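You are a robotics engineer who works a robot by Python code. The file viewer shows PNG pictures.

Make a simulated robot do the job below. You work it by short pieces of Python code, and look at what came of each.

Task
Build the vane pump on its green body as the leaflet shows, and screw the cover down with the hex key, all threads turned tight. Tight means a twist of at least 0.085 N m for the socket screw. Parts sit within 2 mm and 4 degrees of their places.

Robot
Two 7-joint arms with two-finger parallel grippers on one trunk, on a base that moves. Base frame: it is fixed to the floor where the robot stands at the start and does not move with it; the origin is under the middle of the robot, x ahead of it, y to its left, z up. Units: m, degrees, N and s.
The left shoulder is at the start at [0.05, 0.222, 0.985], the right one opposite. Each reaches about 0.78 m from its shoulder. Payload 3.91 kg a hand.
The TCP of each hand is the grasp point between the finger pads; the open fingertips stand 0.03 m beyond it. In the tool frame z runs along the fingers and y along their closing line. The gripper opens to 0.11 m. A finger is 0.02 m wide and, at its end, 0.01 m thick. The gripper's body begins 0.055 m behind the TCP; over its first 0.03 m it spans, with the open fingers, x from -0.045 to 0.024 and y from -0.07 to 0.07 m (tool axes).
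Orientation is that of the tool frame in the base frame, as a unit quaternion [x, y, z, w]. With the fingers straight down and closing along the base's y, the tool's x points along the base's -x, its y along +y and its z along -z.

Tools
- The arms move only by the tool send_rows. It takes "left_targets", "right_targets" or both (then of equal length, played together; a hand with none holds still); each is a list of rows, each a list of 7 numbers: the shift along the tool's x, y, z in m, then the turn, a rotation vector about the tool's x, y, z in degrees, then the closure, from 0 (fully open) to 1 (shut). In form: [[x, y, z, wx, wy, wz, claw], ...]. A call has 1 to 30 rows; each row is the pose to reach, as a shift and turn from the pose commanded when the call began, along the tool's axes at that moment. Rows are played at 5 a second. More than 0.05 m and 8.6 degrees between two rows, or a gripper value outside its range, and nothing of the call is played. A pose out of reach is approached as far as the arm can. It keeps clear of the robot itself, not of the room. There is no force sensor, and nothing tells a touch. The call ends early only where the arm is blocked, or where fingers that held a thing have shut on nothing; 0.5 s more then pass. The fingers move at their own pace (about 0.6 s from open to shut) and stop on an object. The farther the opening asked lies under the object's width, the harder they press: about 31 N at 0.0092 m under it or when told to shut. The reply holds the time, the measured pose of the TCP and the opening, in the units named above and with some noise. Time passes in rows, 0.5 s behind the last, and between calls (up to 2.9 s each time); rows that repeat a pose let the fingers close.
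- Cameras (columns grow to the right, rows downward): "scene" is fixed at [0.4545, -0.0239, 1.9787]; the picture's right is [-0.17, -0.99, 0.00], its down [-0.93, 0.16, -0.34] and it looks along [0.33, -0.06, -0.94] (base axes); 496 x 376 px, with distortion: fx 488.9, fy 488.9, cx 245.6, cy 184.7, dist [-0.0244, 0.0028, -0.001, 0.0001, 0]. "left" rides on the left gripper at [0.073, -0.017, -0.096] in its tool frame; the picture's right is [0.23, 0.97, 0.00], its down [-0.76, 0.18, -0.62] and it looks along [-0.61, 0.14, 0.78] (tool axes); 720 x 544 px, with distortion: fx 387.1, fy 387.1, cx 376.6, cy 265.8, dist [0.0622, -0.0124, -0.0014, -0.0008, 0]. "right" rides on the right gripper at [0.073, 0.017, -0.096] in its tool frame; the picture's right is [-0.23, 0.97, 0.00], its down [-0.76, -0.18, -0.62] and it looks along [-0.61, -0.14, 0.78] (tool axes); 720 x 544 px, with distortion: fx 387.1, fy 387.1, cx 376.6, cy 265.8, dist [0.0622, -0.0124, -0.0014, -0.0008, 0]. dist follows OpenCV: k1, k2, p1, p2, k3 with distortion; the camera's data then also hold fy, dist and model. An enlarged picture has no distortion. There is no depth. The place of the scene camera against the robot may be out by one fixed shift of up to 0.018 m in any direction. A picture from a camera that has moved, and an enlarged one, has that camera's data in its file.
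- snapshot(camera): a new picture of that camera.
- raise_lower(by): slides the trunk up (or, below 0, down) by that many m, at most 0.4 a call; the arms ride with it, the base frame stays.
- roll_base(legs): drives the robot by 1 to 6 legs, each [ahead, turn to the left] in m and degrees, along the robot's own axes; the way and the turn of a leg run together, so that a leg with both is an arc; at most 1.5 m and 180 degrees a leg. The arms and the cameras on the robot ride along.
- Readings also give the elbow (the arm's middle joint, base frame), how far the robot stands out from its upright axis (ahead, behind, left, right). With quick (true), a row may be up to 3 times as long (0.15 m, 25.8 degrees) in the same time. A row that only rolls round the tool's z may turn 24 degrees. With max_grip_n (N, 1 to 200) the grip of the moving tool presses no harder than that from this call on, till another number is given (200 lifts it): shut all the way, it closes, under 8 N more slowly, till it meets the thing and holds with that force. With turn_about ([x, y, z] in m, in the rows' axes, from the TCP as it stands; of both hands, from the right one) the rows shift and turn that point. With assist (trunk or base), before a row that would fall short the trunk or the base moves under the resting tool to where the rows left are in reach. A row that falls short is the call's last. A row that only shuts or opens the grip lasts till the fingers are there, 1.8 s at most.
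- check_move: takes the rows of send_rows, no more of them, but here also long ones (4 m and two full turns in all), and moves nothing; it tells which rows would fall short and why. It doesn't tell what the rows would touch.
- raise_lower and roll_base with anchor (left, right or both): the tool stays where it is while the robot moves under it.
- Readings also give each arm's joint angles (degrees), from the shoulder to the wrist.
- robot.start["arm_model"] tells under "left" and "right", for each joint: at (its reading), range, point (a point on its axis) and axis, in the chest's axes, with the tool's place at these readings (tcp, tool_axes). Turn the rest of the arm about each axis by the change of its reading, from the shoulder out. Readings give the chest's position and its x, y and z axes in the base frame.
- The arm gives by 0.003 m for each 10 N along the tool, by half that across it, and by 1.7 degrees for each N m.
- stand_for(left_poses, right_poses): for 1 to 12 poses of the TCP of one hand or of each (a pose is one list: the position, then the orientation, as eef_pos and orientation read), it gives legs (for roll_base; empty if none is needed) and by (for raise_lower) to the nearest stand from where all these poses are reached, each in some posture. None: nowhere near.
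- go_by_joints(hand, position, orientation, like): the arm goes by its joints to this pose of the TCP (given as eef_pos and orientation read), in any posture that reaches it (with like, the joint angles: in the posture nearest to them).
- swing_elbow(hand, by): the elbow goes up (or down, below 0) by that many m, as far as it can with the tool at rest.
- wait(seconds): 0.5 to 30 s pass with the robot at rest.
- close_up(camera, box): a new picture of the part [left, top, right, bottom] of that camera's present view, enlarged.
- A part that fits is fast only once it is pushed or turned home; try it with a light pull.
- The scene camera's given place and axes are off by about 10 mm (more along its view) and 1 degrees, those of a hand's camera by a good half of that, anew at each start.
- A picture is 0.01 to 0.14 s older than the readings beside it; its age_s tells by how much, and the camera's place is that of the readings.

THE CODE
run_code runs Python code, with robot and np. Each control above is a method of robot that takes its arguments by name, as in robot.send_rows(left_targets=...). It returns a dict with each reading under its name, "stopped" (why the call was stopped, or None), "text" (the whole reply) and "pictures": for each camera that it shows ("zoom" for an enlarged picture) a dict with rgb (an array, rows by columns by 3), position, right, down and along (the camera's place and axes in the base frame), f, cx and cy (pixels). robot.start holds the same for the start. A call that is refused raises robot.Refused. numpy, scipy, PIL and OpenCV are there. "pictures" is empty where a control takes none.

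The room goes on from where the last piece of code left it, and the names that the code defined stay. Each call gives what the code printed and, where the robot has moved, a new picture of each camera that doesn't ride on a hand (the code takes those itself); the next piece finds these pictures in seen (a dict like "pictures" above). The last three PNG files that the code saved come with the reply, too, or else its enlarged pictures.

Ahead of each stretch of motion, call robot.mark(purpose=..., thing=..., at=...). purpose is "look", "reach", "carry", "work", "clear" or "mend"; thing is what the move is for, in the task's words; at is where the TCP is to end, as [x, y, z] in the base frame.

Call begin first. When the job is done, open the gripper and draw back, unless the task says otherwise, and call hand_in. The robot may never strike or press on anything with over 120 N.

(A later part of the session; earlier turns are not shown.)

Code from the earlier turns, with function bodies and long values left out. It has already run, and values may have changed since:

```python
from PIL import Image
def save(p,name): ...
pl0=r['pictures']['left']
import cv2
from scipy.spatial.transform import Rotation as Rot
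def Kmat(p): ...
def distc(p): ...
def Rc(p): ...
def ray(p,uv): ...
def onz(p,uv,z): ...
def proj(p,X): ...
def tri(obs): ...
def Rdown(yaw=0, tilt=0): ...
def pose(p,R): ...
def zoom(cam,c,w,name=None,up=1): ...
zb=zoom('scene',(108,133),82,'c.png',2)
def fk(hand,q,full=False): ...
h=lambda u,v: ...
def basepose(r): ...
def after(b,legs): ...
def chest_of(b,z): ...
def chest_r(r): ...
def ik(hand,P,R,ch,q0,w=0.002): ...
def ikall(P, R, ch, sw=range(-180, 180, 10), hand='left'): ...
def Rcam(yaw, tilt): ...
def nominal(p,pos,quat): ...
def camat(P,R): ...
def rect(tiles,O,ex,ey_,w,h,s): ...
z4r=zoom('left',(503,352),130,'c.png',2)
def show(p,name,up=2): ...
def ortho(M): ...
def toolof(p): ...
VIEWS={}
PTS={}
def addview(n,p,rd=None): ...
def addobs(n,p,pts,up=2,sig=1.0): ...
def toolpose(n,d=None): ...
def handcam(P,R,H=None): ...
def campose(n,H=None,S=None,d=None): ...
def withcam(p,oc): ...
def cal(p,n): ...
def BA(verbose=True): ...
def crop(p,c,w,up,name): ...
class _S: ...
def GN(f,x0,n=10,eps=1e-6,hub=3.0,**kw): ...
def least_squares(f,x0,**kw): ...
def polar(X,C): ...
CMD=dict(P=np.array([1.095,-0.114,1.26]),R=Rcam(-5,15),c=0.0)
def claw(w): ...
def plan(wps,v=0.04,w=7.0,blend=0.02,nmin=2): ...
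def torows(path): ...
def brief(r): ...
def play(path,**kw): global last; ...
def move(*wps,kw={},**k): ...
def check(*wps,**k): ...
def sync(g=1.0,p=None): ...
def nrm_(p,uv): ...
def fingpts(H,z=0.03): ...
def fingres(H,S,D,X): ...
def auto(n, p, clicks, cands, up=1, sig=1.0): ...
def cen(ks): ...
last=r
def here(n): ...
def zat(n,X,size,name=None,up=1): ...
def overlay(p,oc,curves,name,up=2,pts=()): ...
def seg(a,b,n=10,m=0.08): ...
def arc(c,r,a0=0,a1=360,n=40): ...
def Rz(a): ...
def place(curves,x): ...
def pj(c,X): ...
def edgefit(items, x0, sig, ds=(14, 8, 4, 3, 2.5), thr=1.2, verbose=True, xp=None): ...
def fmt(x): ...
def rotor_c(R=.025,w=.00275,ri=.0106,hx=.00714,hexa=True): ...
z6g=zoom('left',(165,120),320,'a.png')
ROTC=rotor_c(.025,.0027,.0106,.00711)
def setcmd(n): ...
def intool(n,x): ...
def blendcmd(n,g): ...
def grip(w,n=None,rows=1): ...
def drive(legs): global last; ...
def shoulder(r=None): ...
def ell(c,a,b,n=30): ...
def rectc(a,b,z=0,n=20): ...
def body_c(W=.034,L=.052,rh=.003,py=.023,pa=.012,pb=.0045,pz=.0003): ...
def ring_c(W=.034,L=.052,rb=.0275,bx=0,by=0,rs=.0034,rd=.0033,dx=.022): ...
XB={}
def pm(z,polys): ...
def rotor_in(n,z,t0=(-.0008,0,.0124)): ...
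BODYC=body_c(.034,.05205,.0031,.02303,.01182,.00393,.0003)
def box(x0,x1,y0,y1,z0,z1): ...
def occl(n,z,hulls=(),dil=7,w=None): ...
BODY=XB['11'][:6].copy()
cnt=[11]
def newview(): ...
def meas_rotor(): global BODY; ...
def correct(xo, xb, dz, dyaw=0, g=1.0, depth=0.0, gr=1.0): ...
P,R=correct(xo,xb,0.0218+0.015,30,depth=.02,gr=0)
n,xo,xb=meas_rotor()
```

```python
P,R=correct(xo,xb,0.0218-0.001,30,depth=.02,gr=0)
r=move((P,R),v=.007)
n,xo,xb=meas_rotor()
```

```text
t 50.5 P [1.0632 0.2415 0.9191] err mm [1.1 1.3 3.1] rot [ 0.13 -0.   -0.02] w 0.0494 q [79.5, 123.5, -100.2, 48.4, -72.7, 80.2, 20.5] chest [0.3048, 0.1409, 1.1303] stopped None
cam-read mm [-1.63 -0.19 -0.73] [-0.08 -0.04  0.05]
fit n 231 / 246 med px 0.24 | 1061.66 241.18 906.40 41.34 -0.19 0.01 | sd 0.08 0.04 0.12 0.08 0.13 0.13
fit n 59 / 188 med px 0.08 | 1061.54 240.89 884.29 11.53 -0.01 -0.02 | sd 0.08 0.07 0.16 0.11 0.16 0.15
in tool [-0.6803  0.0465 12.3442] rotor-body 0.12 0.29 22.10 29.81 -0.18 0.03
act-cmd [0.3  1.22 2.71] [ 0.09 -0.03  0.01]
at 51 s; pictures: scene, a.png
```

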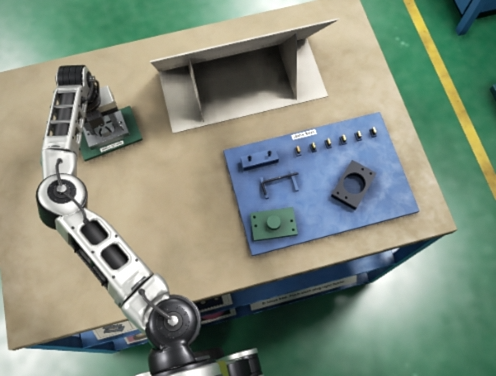

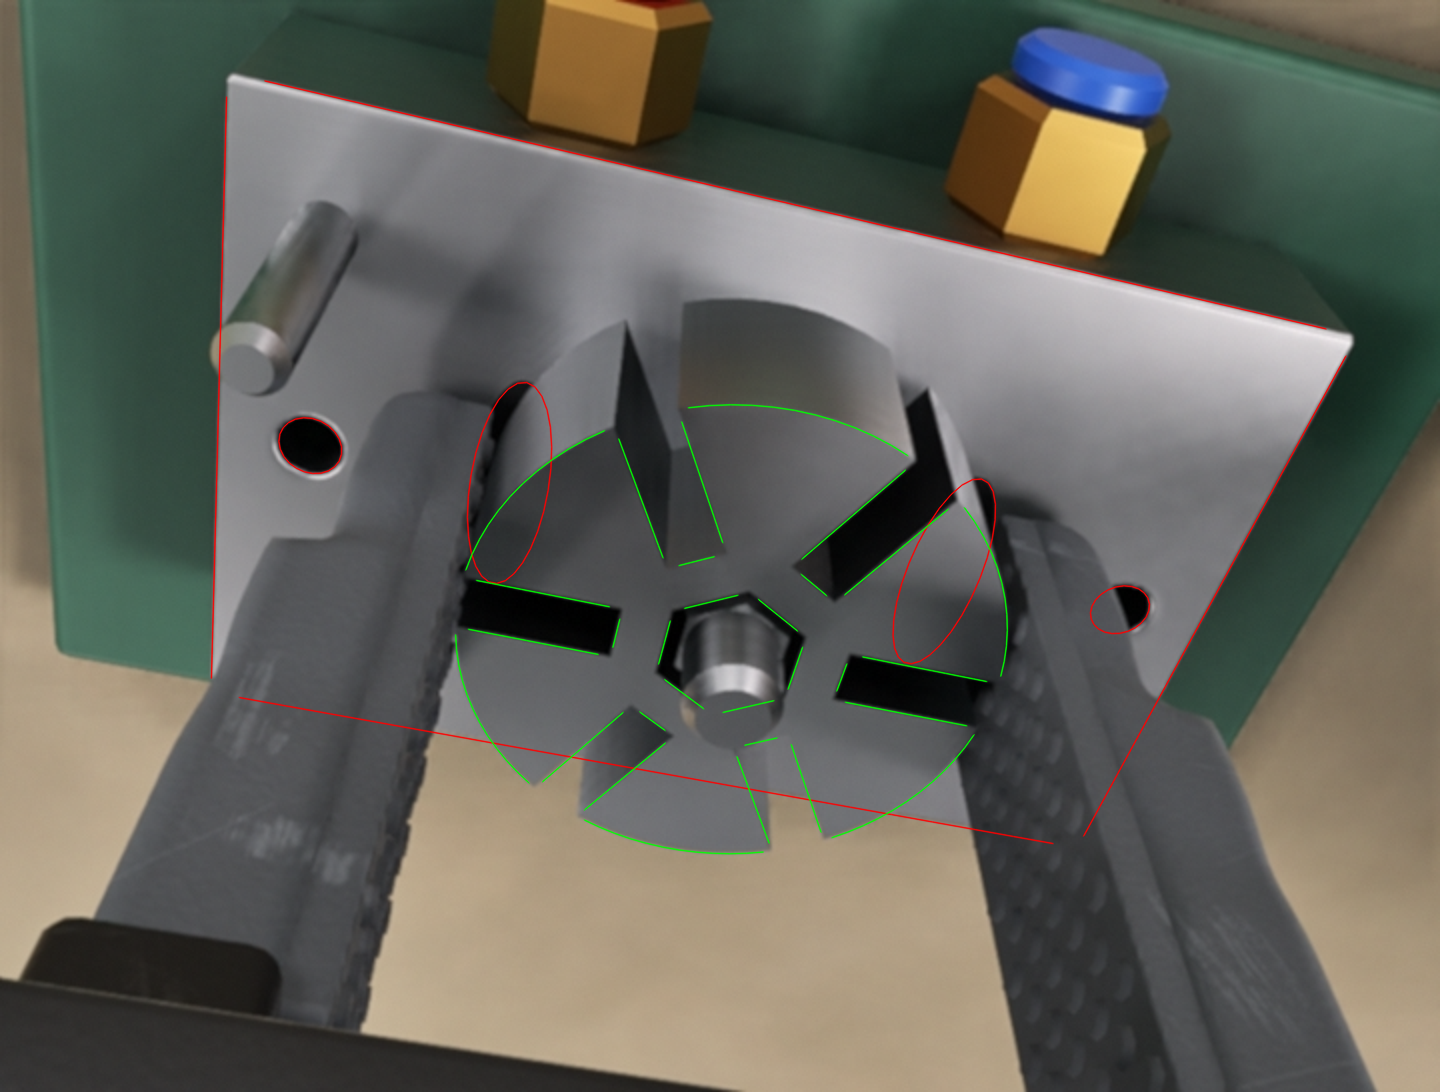

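```python
BODY=xb.copy();nB=n;xbB=xb.copy()
plateZ=[zoom('left',c,300) for c in [(250,130),(520,150),(250,230),(520,260)]];plateM=[occl(n,z,place([np.r_[arc([0,0,0],.025),arc([0,0,-.022],.025)]],xo)) for z in plateZ]
robot.mark(purpose='clear',thing='rotor',at=[1.061,0.242,0.98])
P0=CMD['P'].copy();R0=CMD['R']
r=grip(0.064,200)
blendcmd(n,1.0);P0=CMD['P'].copy();R0=CMD['R']
RING=np.array([.7966,-.3375,.880,np.radians(47.15),0,0]);Rg=Rcam(47.15-90,0)
robot.mark(purpose='reach',thing='cam ring',at=[.7966,-.3375,.892])
wps=[(P0+[0,0,.085],R0,claw(.064)),([0.93,0.15,1.01],Rcam(0,0),claw(.09)),([.7966,-.3375+.03,1.0],Rg),([.7966,-.3375,.955],Rg)]
t=check(*wps);print(t)
r=move(*wps,v=.045)
n=newview();save(VIEWS[n]['p'],'a.png')
zg=zat(n,RING[:3]+Rg.apply([.008,0,0]),0.125)
xg=edgefit([(cal(zg,n),lambda x:place(ring_c(*x[6:]),x),occl(n,zg))],np.r_[RING,.034,.052,.0272,0,0,.0032,.0031,.022],[.003,.003,.003,.05,.003,.003,0,0,.001,.001,.001,.001,.001,0],ds=(12,8,4,2.5,2))
overlay(zg,campose(n),[place(ring_c(*xg[6:]),xg)],'b.png');blendcmd(n,0)
zS=zoom('scene',(108,133),82,'c.png',2)
```

```text
t 51.1 P [1.0615 0.2419 0.9166] err mm [-0.6  1.7  0.6] rot [ 0.14 -0.    0.1 ] w 0.0646 q [79.6, 123.5, -100.4, 48.4, -72.7, 80.1, 20.6] chest [0.305, 0.141, 1.1303] stopped None
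act-cmd [0.3  1.22 2.71] [ 0.09 -0.03  0.01]
every row is in reach
t 55.7 P [ 0.7988 -0.3395  0.9533] err mm [ 2.2 -2.  -1.7] rot [ 0.36 -0.02 -0.07] w 0.0904 q [71.2, 54.2, -52.7, 62.7, -110.1, 104.1, 45.7] chest [0.3049, 0.141, 1.131] stopped None
cam-read mm [-1.6   0.32  0.36] [-0.11  0.01  0.04]
fit n 219 / 230 med px 0.14 | 795.85 -337.49 879.86 47.12 0.02 -0.05 34.00 52.00 26.66 -0.04 0.81 3.20 3.09 22.00 | sd 0.06 0.04 0.18 0.06 0.13 0.14 0.00 0.00 0.08 0.11 0.13 0.06 0.06 0.00
act-cmd [ 1.4  -1.84 -1.52] [ 0.3  -0.01 -0.05]
at 56 s; pictures: scene, a.png, b.png, c.png
```

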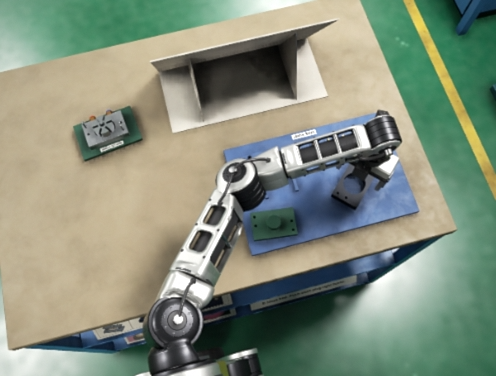

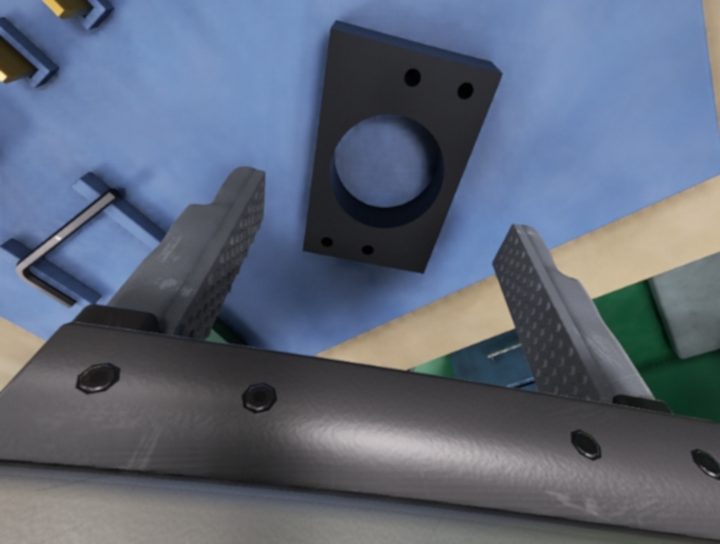

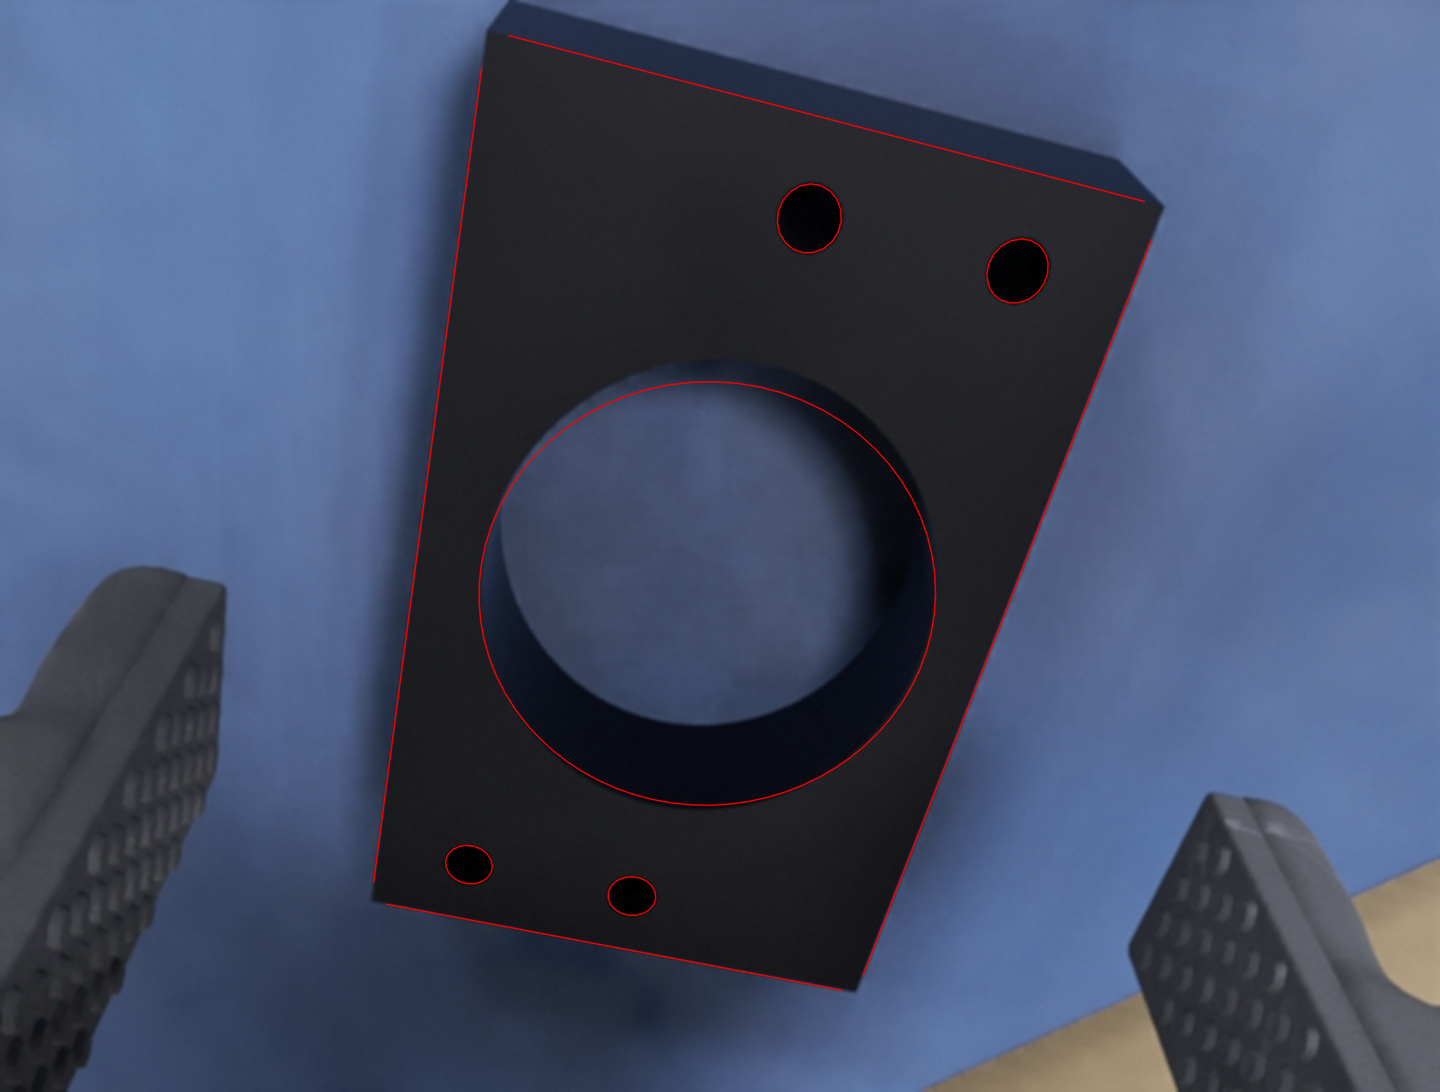

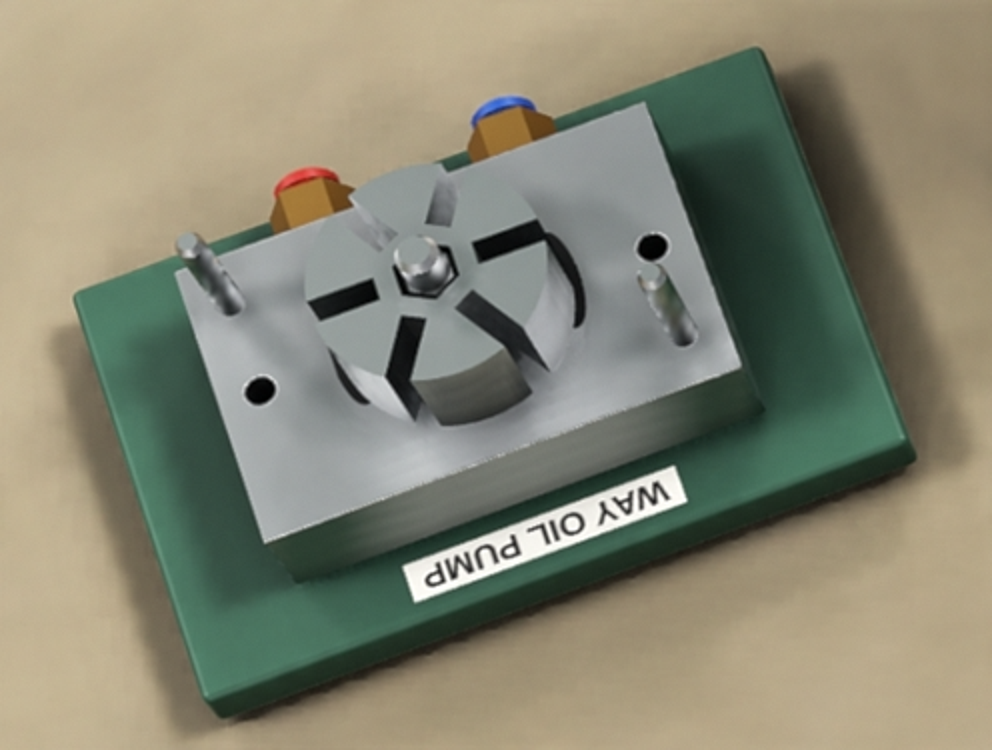

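```python
def ring_c(ra=.0265,rb=.028,bx=0,by=0,rs=.0032,rd=.0031):
    return rectc(.034,.052)+[ell([bx,by,0],ra,rb,70),arc([0,.043,0],rs,n=20),arc([0,-.043,0],rs,n=20),arc([.022,.043,0],rd,n=20),arc([-.022,-.043,0],rd,n=20)]
for nn,z,m in ((n,zg,occl(n,zg)),('6',z6g,None),('4',z4r,None)):
    x=edgefit([(cal(z,nn),lambda x:place(ring_c(*x[6:]),x),m)],np.r_[xg[:6],.0265,.028,0,0,.0032,.0031],[.003,.003,.003,.05,.003,.003]+[.001]*6,ds=(8,4,2.5,2))
    if nn==n: xg2=x
print(last['left_elbow'])
RINGC=ring_c(*xg2[6:]);xg=xg2[:6]
blendcmd(n,0.9);Rg=Rcam(np.degrees(xg[3])-90,0);G=xg[:3]+[0,0,.0115]
r=move((G+[0,0,.02],Rg),(G,Rg),v=.022,blend=.005)
def ring_in(n,t0=(0,0,.0115),name='b.png'):
    P,R=toolpose(n);M=R.as_matrix();x0=np.r_[P+M@np.array(t0),np.arctan2(M[1,0],M[0,0])+np.pi/2,0,0]
    z=zoom('left',(410,215),460);m=occl(n,z,dil=2)
    x=edgefit([(cal(z,n),lambda x:place(RINGC,x),m)],x0,[.003,.003,.003,.05,.02,.02],ds=(10,6,3,2))
    if name: overlay(z,campose(n),[place(RINGC,x)],name)
    print('in tool',intool(n,x)[0]*1000);return x
n=newview();x=ring_in(n);blendcmd(n,0)
```

```text
fit n 230 / 230 med px 0.09 | 795.85 -337.50 879.88 47.13 0.01 -0.08 26.37 28.19 0.07 -0.03 3.20 3.09 | sd 0.06 0.04 0.18 0.06 0.13 0.14 0.08 0.08 0.07 0.08 0.06 0.06
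fit n 220 / 230 med px 0.12 | 796.54 -336.98 880.14 47.10 0.04 -0.02 26.35 28.20 -0.05 -0.01 3.22 3.11 | sd 0.06 0.11 0.20 0.05 0.12 0.11 0.07 0.08 0.06 0.07 0.05 0.05
fit n 218 / 230 med px 0.13 | 796.62 -337.51 879.98 47.16 -0.01 -0.06 26.37 28.19 0.10 0.05 3.11 3.00 | sd 0.36 0.26 0.52 0.13 0.13 0.14 0.11 0.11 0.10 0.10 0.08 0.08
[0.7733, -0.0582, 1.0824]
act-cmd [ 1.4  -1.84 -1.52] [ 0.3  -0.01 -0.05]
t 57.0 P [ 0.7953 -0.3382  0.8917] err mm [-0.6 -0.7  0.3] rot [0.04 0.11 0.06] w 0.0904 q [63.5, 54.7, -53.3, 64.0, -109.7, 95.8, 46.6] chest [0.3049, 0.141, 1.131] stopped None
cam-read mm [-1.47  2.64 -0.36] [-0.3  -0.01 -0.22]
fit n 230 / 230 med px 0.12 | 796.21 -337.20 880.03 47.08 -0.01 -0.02 | sd 0.06 0.04 0.11 0.06 0.14 0.16
in tool [ 1.4173 -0.9276 11.4851]
act-cmd [-1.29  0.62  0.14] [-0.14  0.1  -0.07]
at 57 s; pictures: scene, b.png
```

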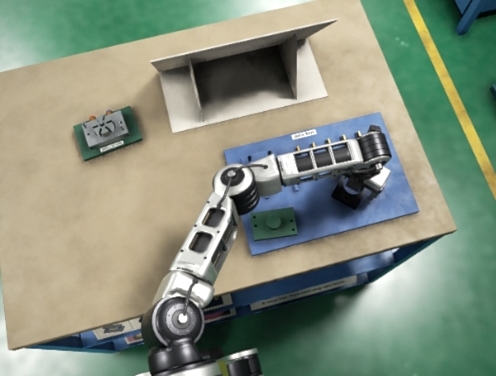

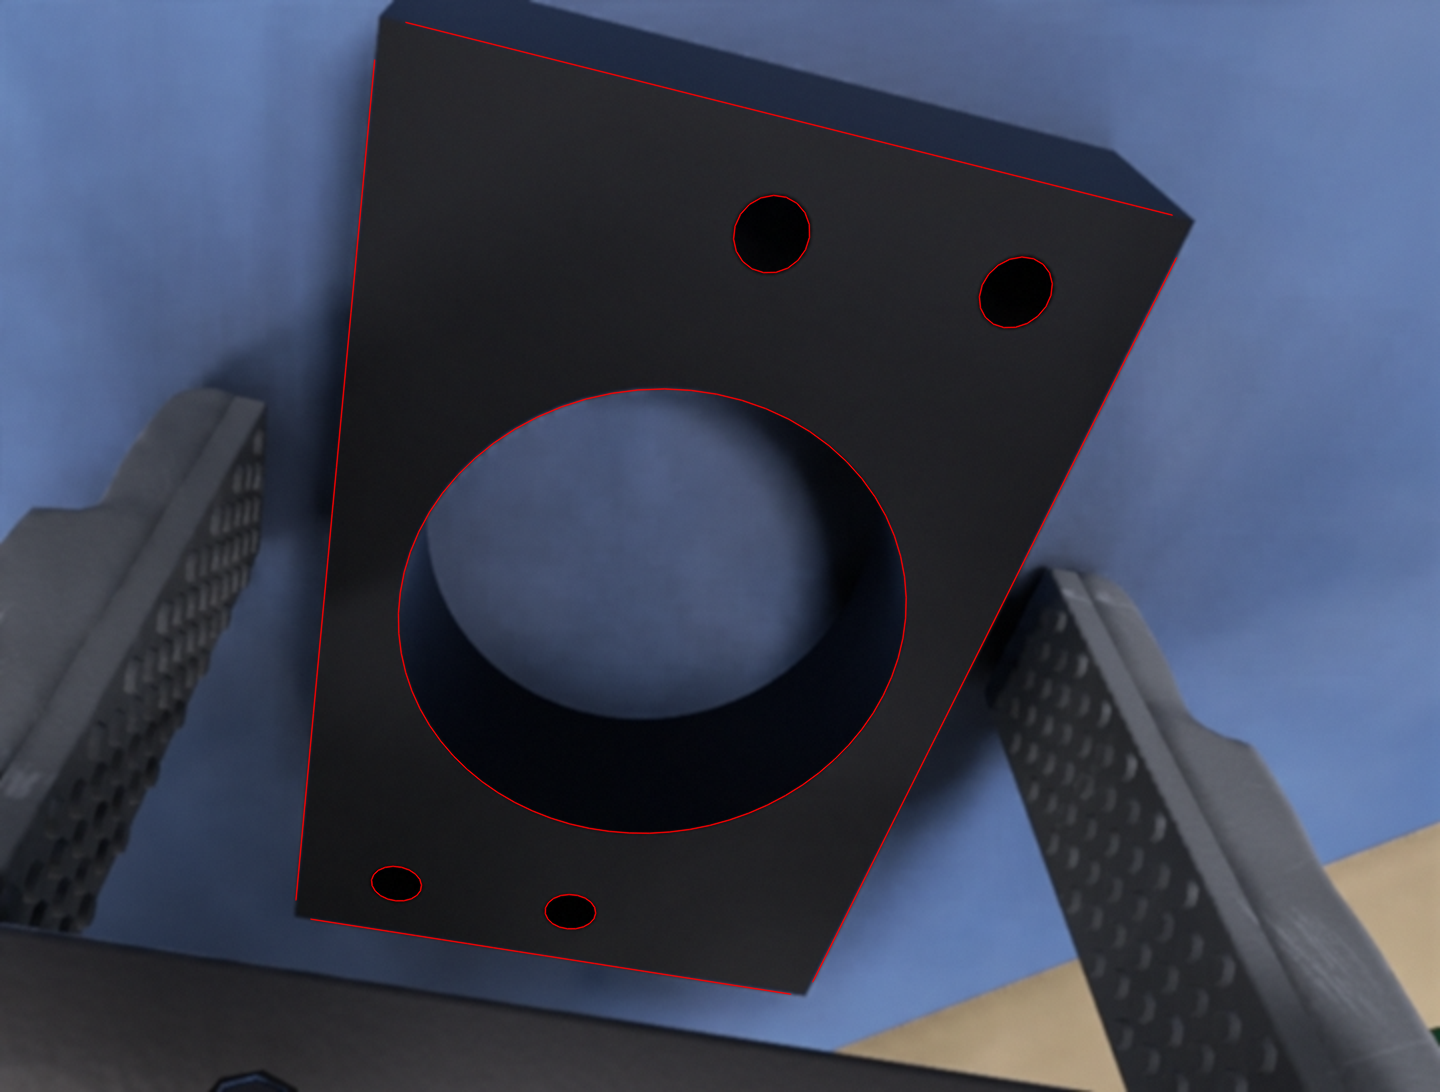

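```python
r=grip(0.059,26)
assert 0.064<r['left_gripper_width']<0.07
robot.mark(purpose='carry',thing='cam ring',at=[1.061,0.242,0.918])
blendcmd(n,0.8);P0=CMD['P'].copy();Rb=Rcam(11.6-90,0)
wps=[(P0+[0,0,.09],CMD['R']),([0.86,-0.1,1.01],Rcam(-55,0)),([0.94,0.23,1.0],Rcam(-72,0)),([1.061,0.243,0.995],Rb),([1.061,0.243,0.972],Rb)]
t=check(*wps);print(t)
r=move(*wps,v=.04,blend=.02)
n=newview();save(VIEWS[n]['p'],'a.png');xo=ring_in(n,(.0014,0,.0115));blendcmd(n,0)
# rotor against body, from the scene picture taken before
c=cal(zS,'S');xbS=edgefit([(cal(zb,'S'),lambda x:place(BODYC,x))],XB['S'][:6],[.003,.003,0,.05,0,0],ds=(4,2))
xrS=edgefit([(c,lambda x:place(ROTC,x))],xbS+[0,0,.022,np.pi/6,0,0],[.003,.003,0,.05,0,0],ds=(4,2));print(fmt(xrS-xbS))
```

```text
t 57.9 P [ 0.7956 -0.3379  0.8915] err mm [-0.3 -0.4  0.1] rot [0.   0.   0.06] w 0.0679 q [63.5, 54.6, -53.4, 63.8, -109.8, 95.9, 46.6] chest [0.3046, 0.1409, 1.1302] stopped None
act-cmd [-1.29  0.62  0.14] [-0.14  0.1  -0.07]
every row is in reach
t 63.5 P [1.0605 0.2446 0.9678] err mm [-0.5  1.6 -4.2] rot [-0.02  0.16  0.01] w 0.0679 q [88.8, 125.1, -83.3, 49.4, -93.2, 94.8, -68.0] chest [0.3064, 0.1404, 1.1305] stopped None
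cam-read mm [-1.26  2.32  0.33] [-0.01 -0.05  0.06]
fit n 210 / 230 med px 0.31 | 1060.00 244.34 956.57 11.61 0.09 -0.08 | sd 0.06 0.06 0.13 0.07 0.12 0.21
in tool [ 1.4168  0.1281 11.3974]
act-cmd [-1.13  2.76 -4.04] [-0.02  0.13  0.04]
fit n 187 / 188 med px 0.3 | 1060.38 242.60 884.01 11.64 0.02 0.00 | sd 0.09 0.07 0.00 0.14 0.00 0.00
fit n 219 / 246 med px 0.21 | 1060.45 242.72 906.01 41.47 0.02 0.00 | sd 0.07 0.07 0.00 0.23 0.00 0.00
0.07 0.12 22.00 29.83 0.00 0.00
at 64 s; pictures: scene, a.png, b.png
```

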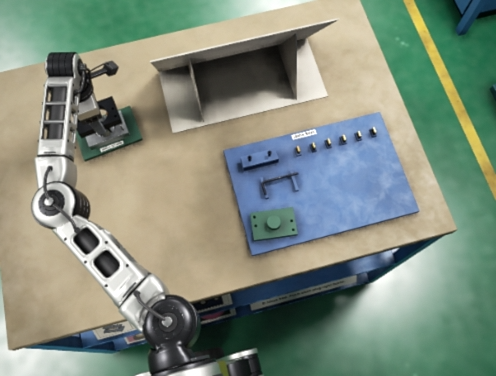

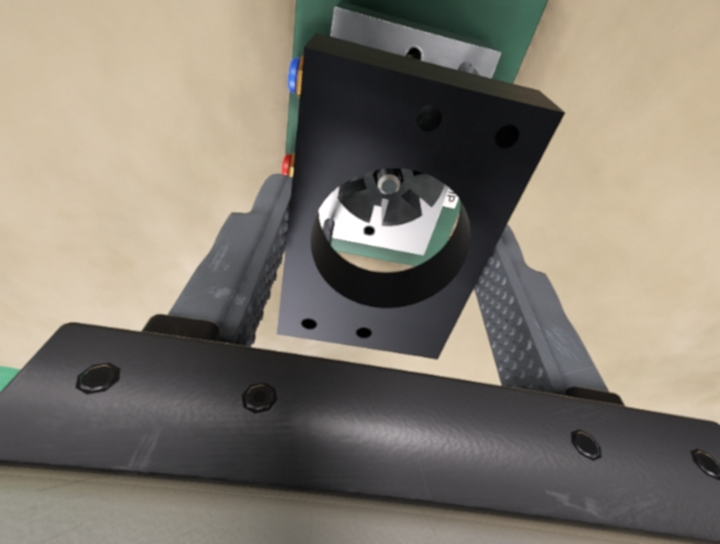

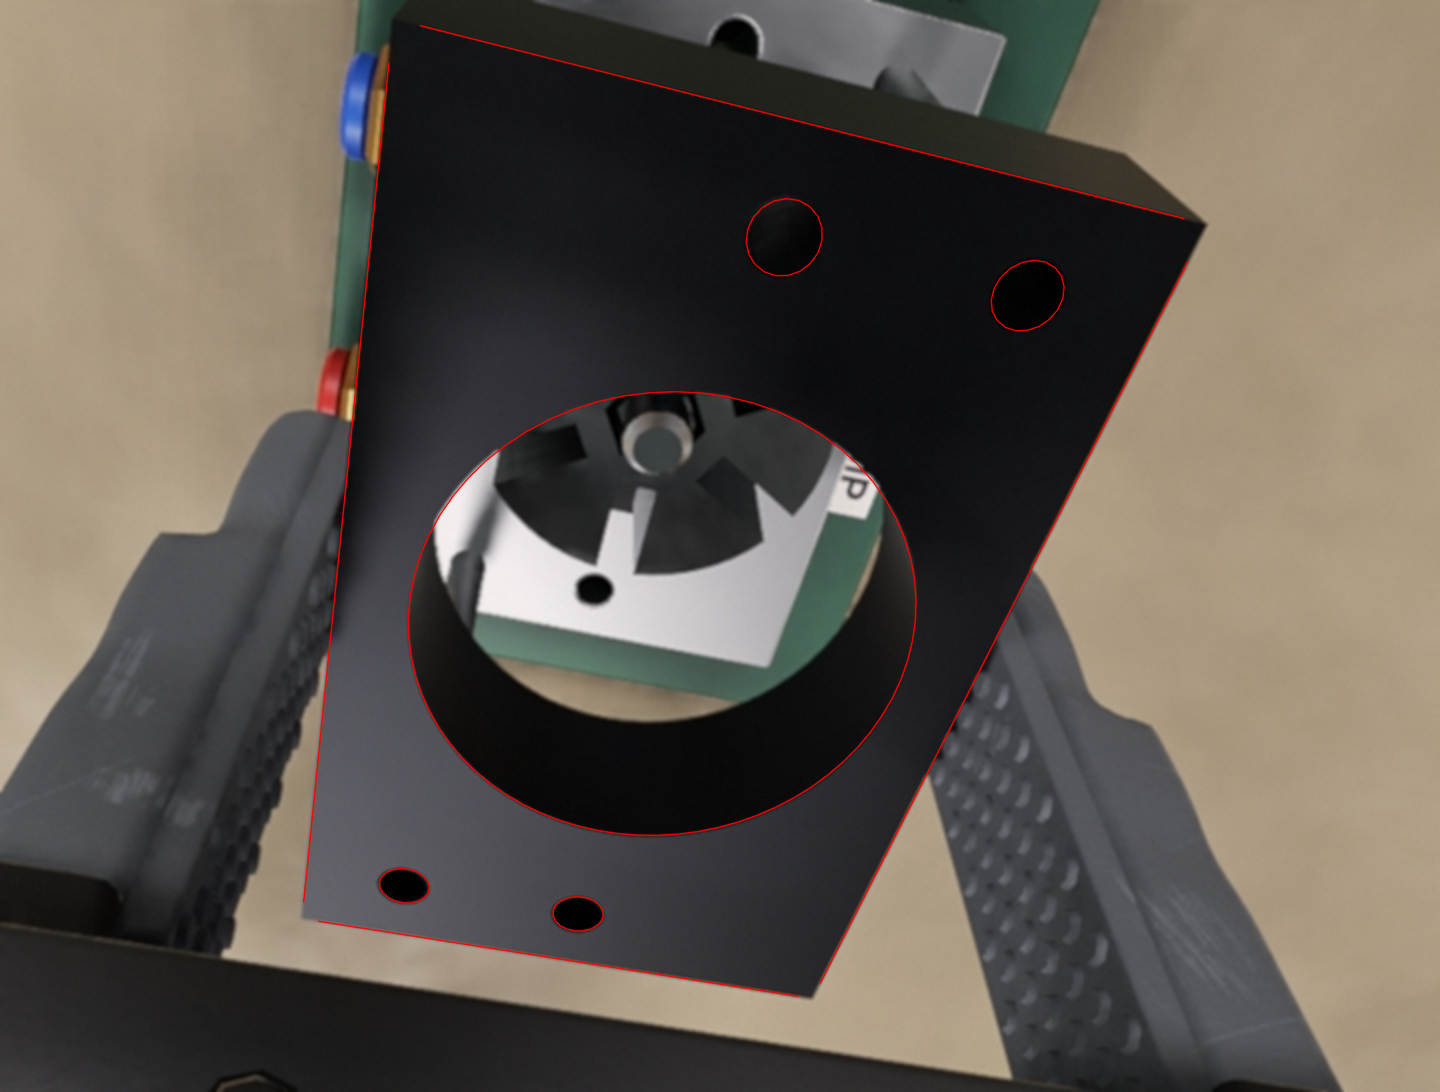

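```python
ROTB=np.array([.00007,.00012,.0219,np.radians(29.83),0,0])
ASM1=rectc(.034,.05205,n=40)+[arc([0,.043,0],.0031,n=24),arc([0,-.043,0],.0031,n=24)]+place(rotor_c(.025,.0027,.0106,.00711,False),ROTB)
def meas_ring():
    n=str(cnt[0]);xo=ring_in(n,(.0014,0,.0114),None);items=[];ims=[]
    for z in (zoom('left',(420,75),210),zoom('left',(392,222),170)):
        c=cal(z,n);m=np.ones(z['rgb'].shape[:2],np.uint8);hb,t,b=place([box(-.034,.034,-.052,.052,-.0222,0),ell([0,0,0],.0264,.0282,60),ell([0,0,-.0222],.0264,.0282,60)],xo)
        cv2.fillConvexPoly(m,cv2.convexHull(pj(c,hb).round().astype(np.int32)),0);mt=0*m;mb=0*m
        cv2.fillPoly(mt,[pj(c,t).astype(np.int32)],1);cv2.fillPoly(mb,[pj(c,b).astype(np.int32)],1);m=cv2.erode(m|(mt&mb),np.ones((15,15),np.uint8))
        items.append((c,lambda x:place(ASM1,x),m))
    xb=edgefit(items,BODY,[.003,.003,.003,.01,.002,.002],ds=(16,10,6,3,2))
    Image.fromarray(np.hstack([overlay(it[0],campose(n),[place(ASM1,xb),place(RINGC,xo)],None,1) for it in items])).save('a.png')
    print('ring-body',fmt(xo-xb));blendcmd(n,0);return n,xo,xb
BODY=np.array([1.061,.2418,.8842,np.radians(11.6),0,0])
n,xo,xb=meas_ring()
```

```text
fit n 210 / 230 med px 0.3 | 1060.01 244.34 956.57 11.61 0.08 -0.06 | sd 0.06 0.06 0.13 0.07 0.12 0.21
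in tool [ 1.4156  0.124  11.3972]
fit n 222 / 848 med px 0.2 | 1060.38 242.99 883.95 11.56 0.04 0.00 | sd 0.03 0.03 0.07 0.04 0.06 0.07
ring-body -0.37 1.36 72.61 0.06 0.04 -0.06
act-cmd [-1.13  2.76 -4.04] [-0.02  0.13  0.04]
at 64 s; pictures: a.png
```

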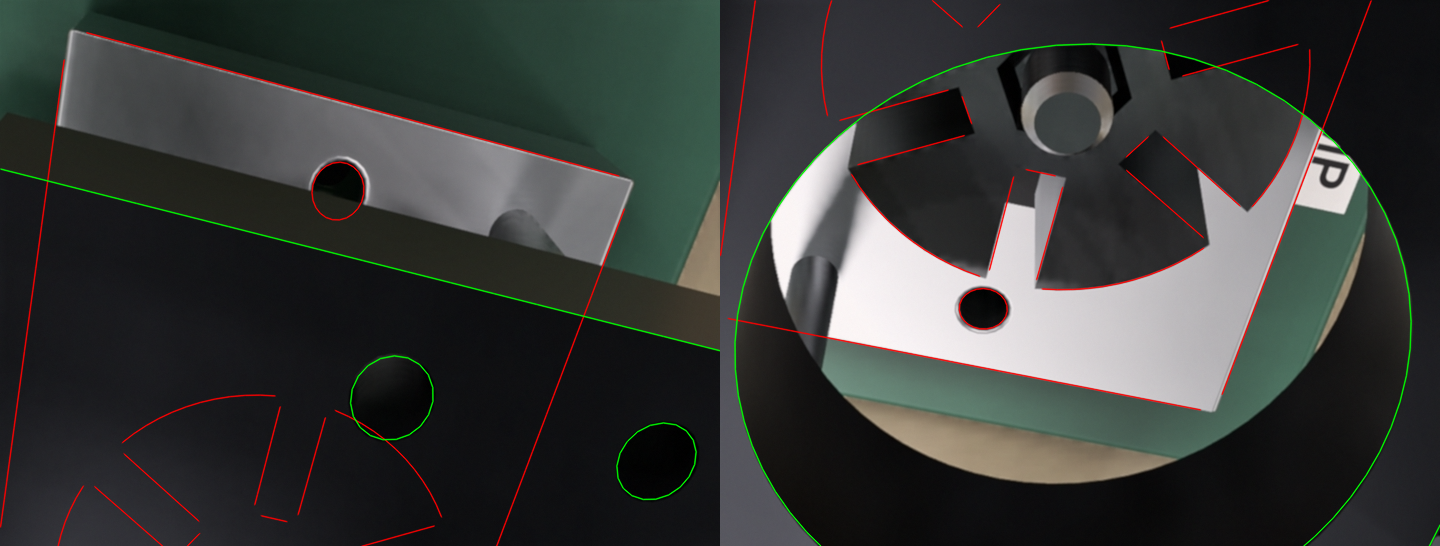

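```python
P,R=correct(xo,xb,0.022+0.031,0,depth=.022,gr=0)
r=move((P+[0,0,.010],R),(P,R),v=.011,blend=.002)
n=newview();n,xo,xb=meas_ring()
```

```text
t 64.7 P [1.0609 0.2441 0.9498] err mm [-0.5  2.5 -2.6] rot [-0.02  0.16  0.01] w 0.0679 q [91.1, 125.4, -86.9, 50.0, -93.0, 92.7, -67.6] chest [0.3064, 0.1404, 1.1305] stopped None
cam-read mm [-0.09  0.94  0.68] [-0.06 -0.05  0.08]
fit n 206 / 230 med px 0.32 | 1060.97 243.12 938.74 11.61 0.10 -0.11 | sd 0.06 0.06 0.14 0.07 0.13 0.21
in tool [ 1.432   0.1554 11.3993]
fit n 227 / 848 med px 0.26 | 1061.92 242.37 884.26 11.53 -0.03 -0.01 | sd 0.03 0.03 0.06 0.05 0.05 0.07
ring-body -0.95 0.76 54.48 0.09 0.13 -0.11
act-cmd [-0.5   2.98 -2.25] [-0.05  0.13  0.05]
at 65 s; pictures: scene, a.png
```

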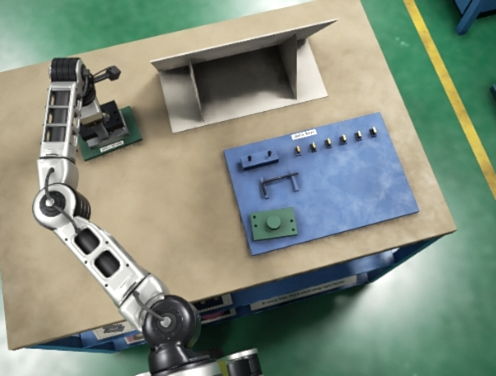

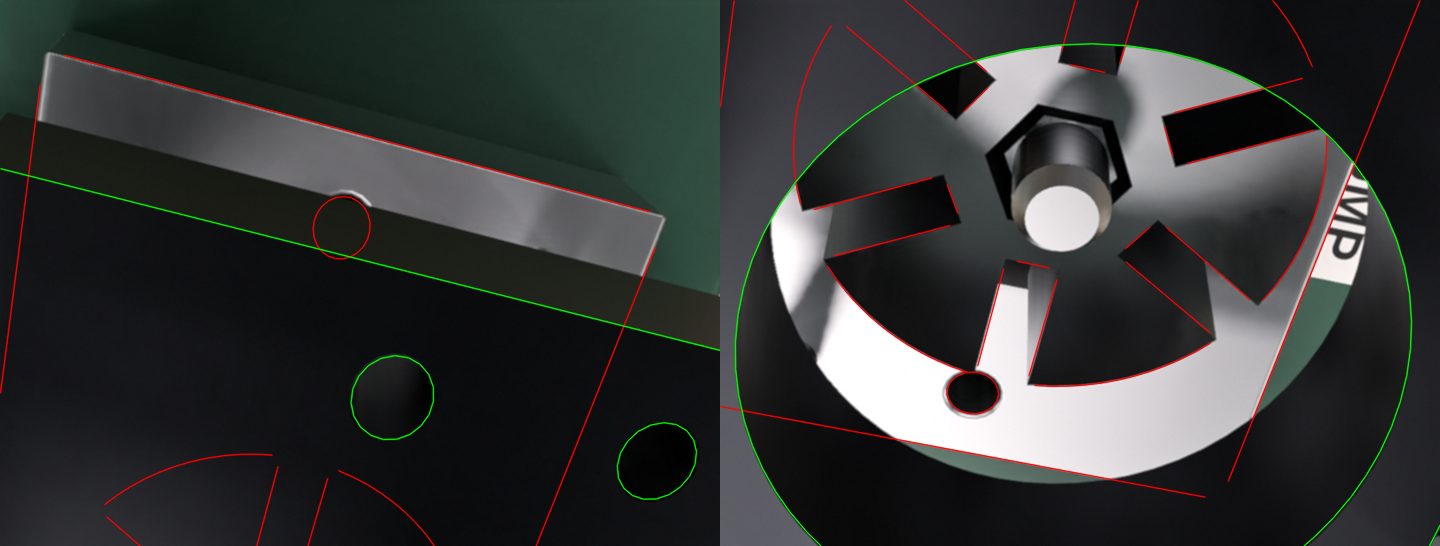

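```python
P,R=correct(xo,xb,0.022+0.0295,0,depth=.022,gr=0)
r=move((P,R),v=.01,nmin=1)
n=newview();n,xo,xb=meas_ring()
if np.linalg.norm((xo-xb)[:2])<.00065:
    P,R=correct(xo,xb,0.022+0.019,0,depth=.022,gr=0)
    r=move((P+[0,0,.008],R),(P,R),v=.006,blend=.001)
    n=newview();n,xo,xb=meas_ring()
```

```text
t 65.4 P [1.0609 0.2433 0.9467] err mm [-1.4  2.5 -2.7] rot [0.07 0.09 0.17] w 0.0679 q [91.4, 125.4, -87.5, 50.1, -93.0, 92.3, -67.5] chest [0.3064, 0.1404, 1.1305] stopped None
cam-read mm [-0.82  1.15 -0.17] [-0.13  0.1  -0.08]
fit n 204 / 230 med px 0.31 | 1060.60 242.44 935.20 11.67 0.17 -0.09 | sd 0.06 0.06 0.14 0.08 0.13 0.21
in tool [ 1.4329  0.1584 11.4139]
fit n 225 / 848 med px 0.29 | 1061.30 242.71 883.64 11.64 -0.05 0.02 | sd 0.03 0.03 0.06 0.04 0.07 0.07
ring-body -0.71 -0.27 51.56 0.03 0.22 -0.11
act-cmd [-1.77  3.07 -2.79] [-0.01  0.15  0.12]
at 65 s; pictures: scene, a.png
```

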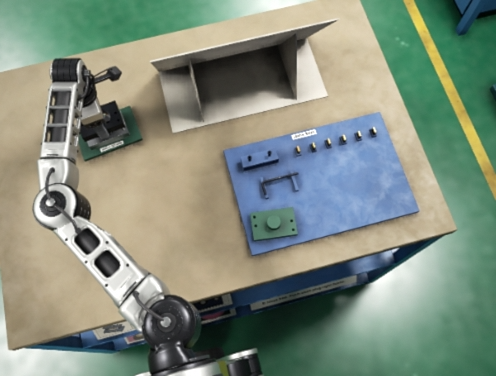

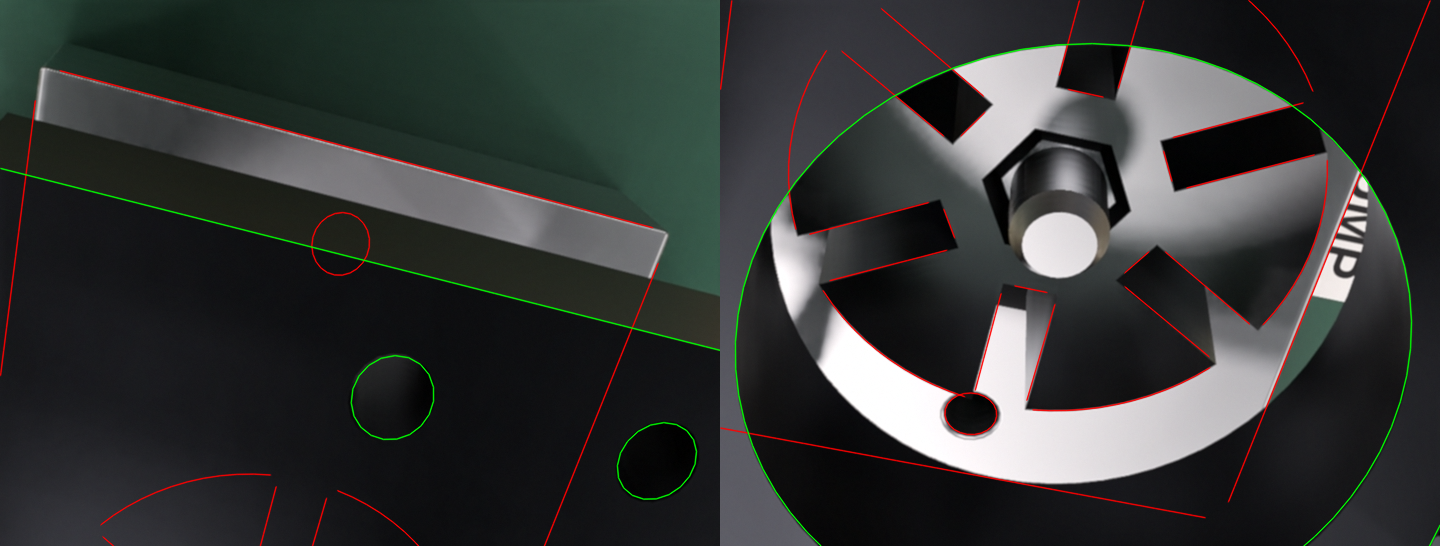

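```python
P,R=correct(xo,xb,0.022+0.022,0,depth=.022,gr=0)
r=move((P+[0,0,.0065],R),(P,R),v=.005,blend=.001)
n=newview();n,xo,xb=meas_ring()
if (xo-xb)[2]<.0455 and abs(intool(n,xo)[0][2]-.0114)<.0004:
    P,R=correct(xo,xb,0.022-0.002,0,depth=.022,gr=0)
    r=move((P,R),v=.007)
    n=newview();n,xo,xb=meas_ring()
```

```text
t 66.4 P [1.0612 0.2437 0.9404] err mm [-1.7  2.7 -1.4] rot [0.07 0.09 0.17] w 0.0679 q [92.2, 125.3, -88.8, 50.0, -92.9, 91.5, -67.6] chest [0.3064, 0.1405, 1.1305] stopped None
cam-read mm [-1.11  0.07  0.41] [-0.16 -0.06 -0.19]
fit n 211 / 230 med px 0.33 | 1060.76 242.29 929.20 11.58 0.15 -0.22 | sd 0.06 0.06 0.14 0.08 0.14 0.21
in tool [ 1.4335  0.1634 11.4024]
fit n 217 / 848 med px 0.35 | 1061.09 242.47 884.13 11.58 -0.08 0.00 | sd 0.04 0.03 0.06 0.04 0.07 0.08
ring-body -0.32 -0.18 45.07 0.01 0.23 -0.22
act-cmd [-2.29  2.7  -1.24] [-0.02  0.05  0.05]
t 67.9 P [1.0602 0.2441 0.9177] err mm [-3.   2.9  0.9] rot [0.07 0.09 0.17] w 0.0679 q [96.7, 125.2, -92.7, 49.5, -94.7, 89.7, -67.9] chest [0.3059, 0.1405, 1.1308] stopped None
cam-read mm [ 0.28 -0.1  -0.23] [-0.16 -0.14 -0.24]
fit n 201 / 230 med px 0.18 | 1060.57 242.63 906.26 11.57 0.04 -0.24 | sd 0.05 0.06 0.13 0.07 0.12 0.21
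in tool [ 1.4359  0.0623 11.3295]
fit n 99 / 848 med px 0.26 | 1060.99 242.64 884.65 11.59 -0.01 0.01 | sd 0.07 0.10 0.14 0.10 0.11 0.10
ring-body -0.42 -0.02 21.61 -0.01 0.04 -0.24
act-cmd [-2.84  2.89  0.81] [-0.02  0.    0.03]
at 68 s; pictures: scene, a.png
```

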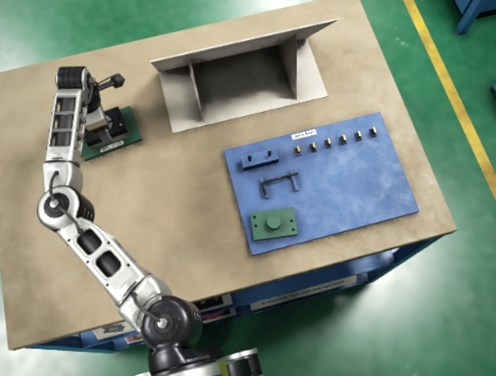

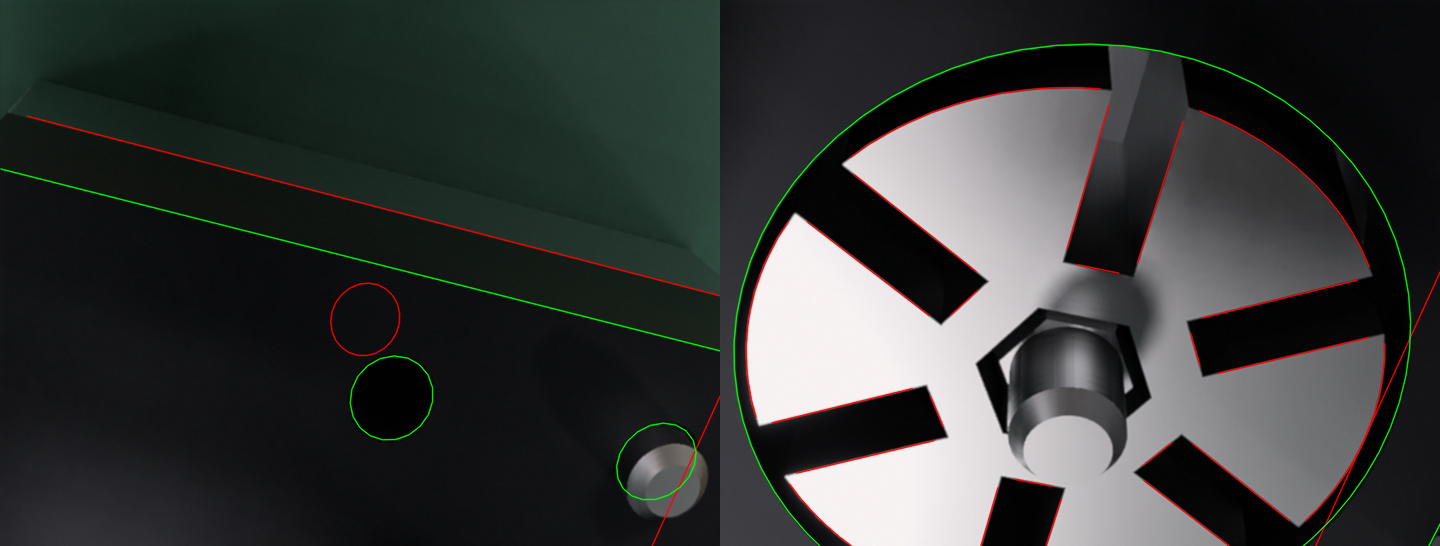

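```python
robot.mark(purpose='clear',thing='cam ring',at=[1.061,0.242,0.97])
r=grip(0.082,200)
blendcmd(n,0.8);P0=CMD['P'].copy();R0=CMD['R']
V=[PTS['v%d'%i].copy() for i in range(1,7)];print(V);VY=np.degrees(np.arctan2(V[5][0]-V[0][0],V[0][1]-V[5][1]));Rv=Rcam(VY,0);print(VY)
robot.mark(purpose='reach',thing='vane 1',at=[float(V[0][0]),float(V[0][1]),0.9])
wps=[(P0+[0,0,.06],R0,claw(.082)),([0.91,0.18,.99],Rcam(-50,0),claw(.06)),(V[0]+[-.005,.03,.10],Rv,claw(.02)),(V[0]+[0,0,.075],Rv),(V[0]+[0,0,.055],Rv)]
t=check(*wps);print(t)
r=move(*wps,v=.045)
n=newview();save(VIEWS[n]['p'],'a.png');blendcmd(n,0)
zv=zat(n,V[0]-[0,0,.008],0.03,'b.png',2)
zS2=zoom('scene',(108,130),82,'c.png',2)
```

```text
t 69.2 P [1.0609 0.2428 0.9155] err mm [-2.3  1.6 -1.3] rot [0.07 0.09 0.17] w 0.0819 q [97.0, 125.1, -93.2, 49.2, -94.7, 89.4, -68.0] chest [0.3055, 0.1399, 1.1322] stopped None
act-cmd [-2.84  2.89  0.81] [-0.02  0.    0.03]
[array([ 0.9119, -0.2259,  0.8792]), array([ 0.9146, -0.2657,  0.8792]), array([ 0.9173, -0.3057,  0.8792]), array([ 0.92  , -0.3455,  0.8792]), array([ 0.9226, -0.3853,  0.8792]), array([ 0.9254, -0.4253,  0.8792])]
3.887609543261417
every row is in reach
t 73.2 P [ 0.9149 -0.2279  0.9293] err mm [ 3.  -2.  -4.9] rot [-0.23  0.11  0.13] w 0.0197 q [79.0, 78.5, -78.2, 68.0, -92.3, 90.0, 79.5] chest [0.3054, 0.1399, 1.132] stopped None
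cam-read mm [-1.62  0.07  1.81] [-0.09 -0.04  0.08]
act-cmd [ 2.19 -2.   -4.  ] [-0.29  0.08  0.17]
at 73 s; pictures: scene, a.png, b.png, c.png
```

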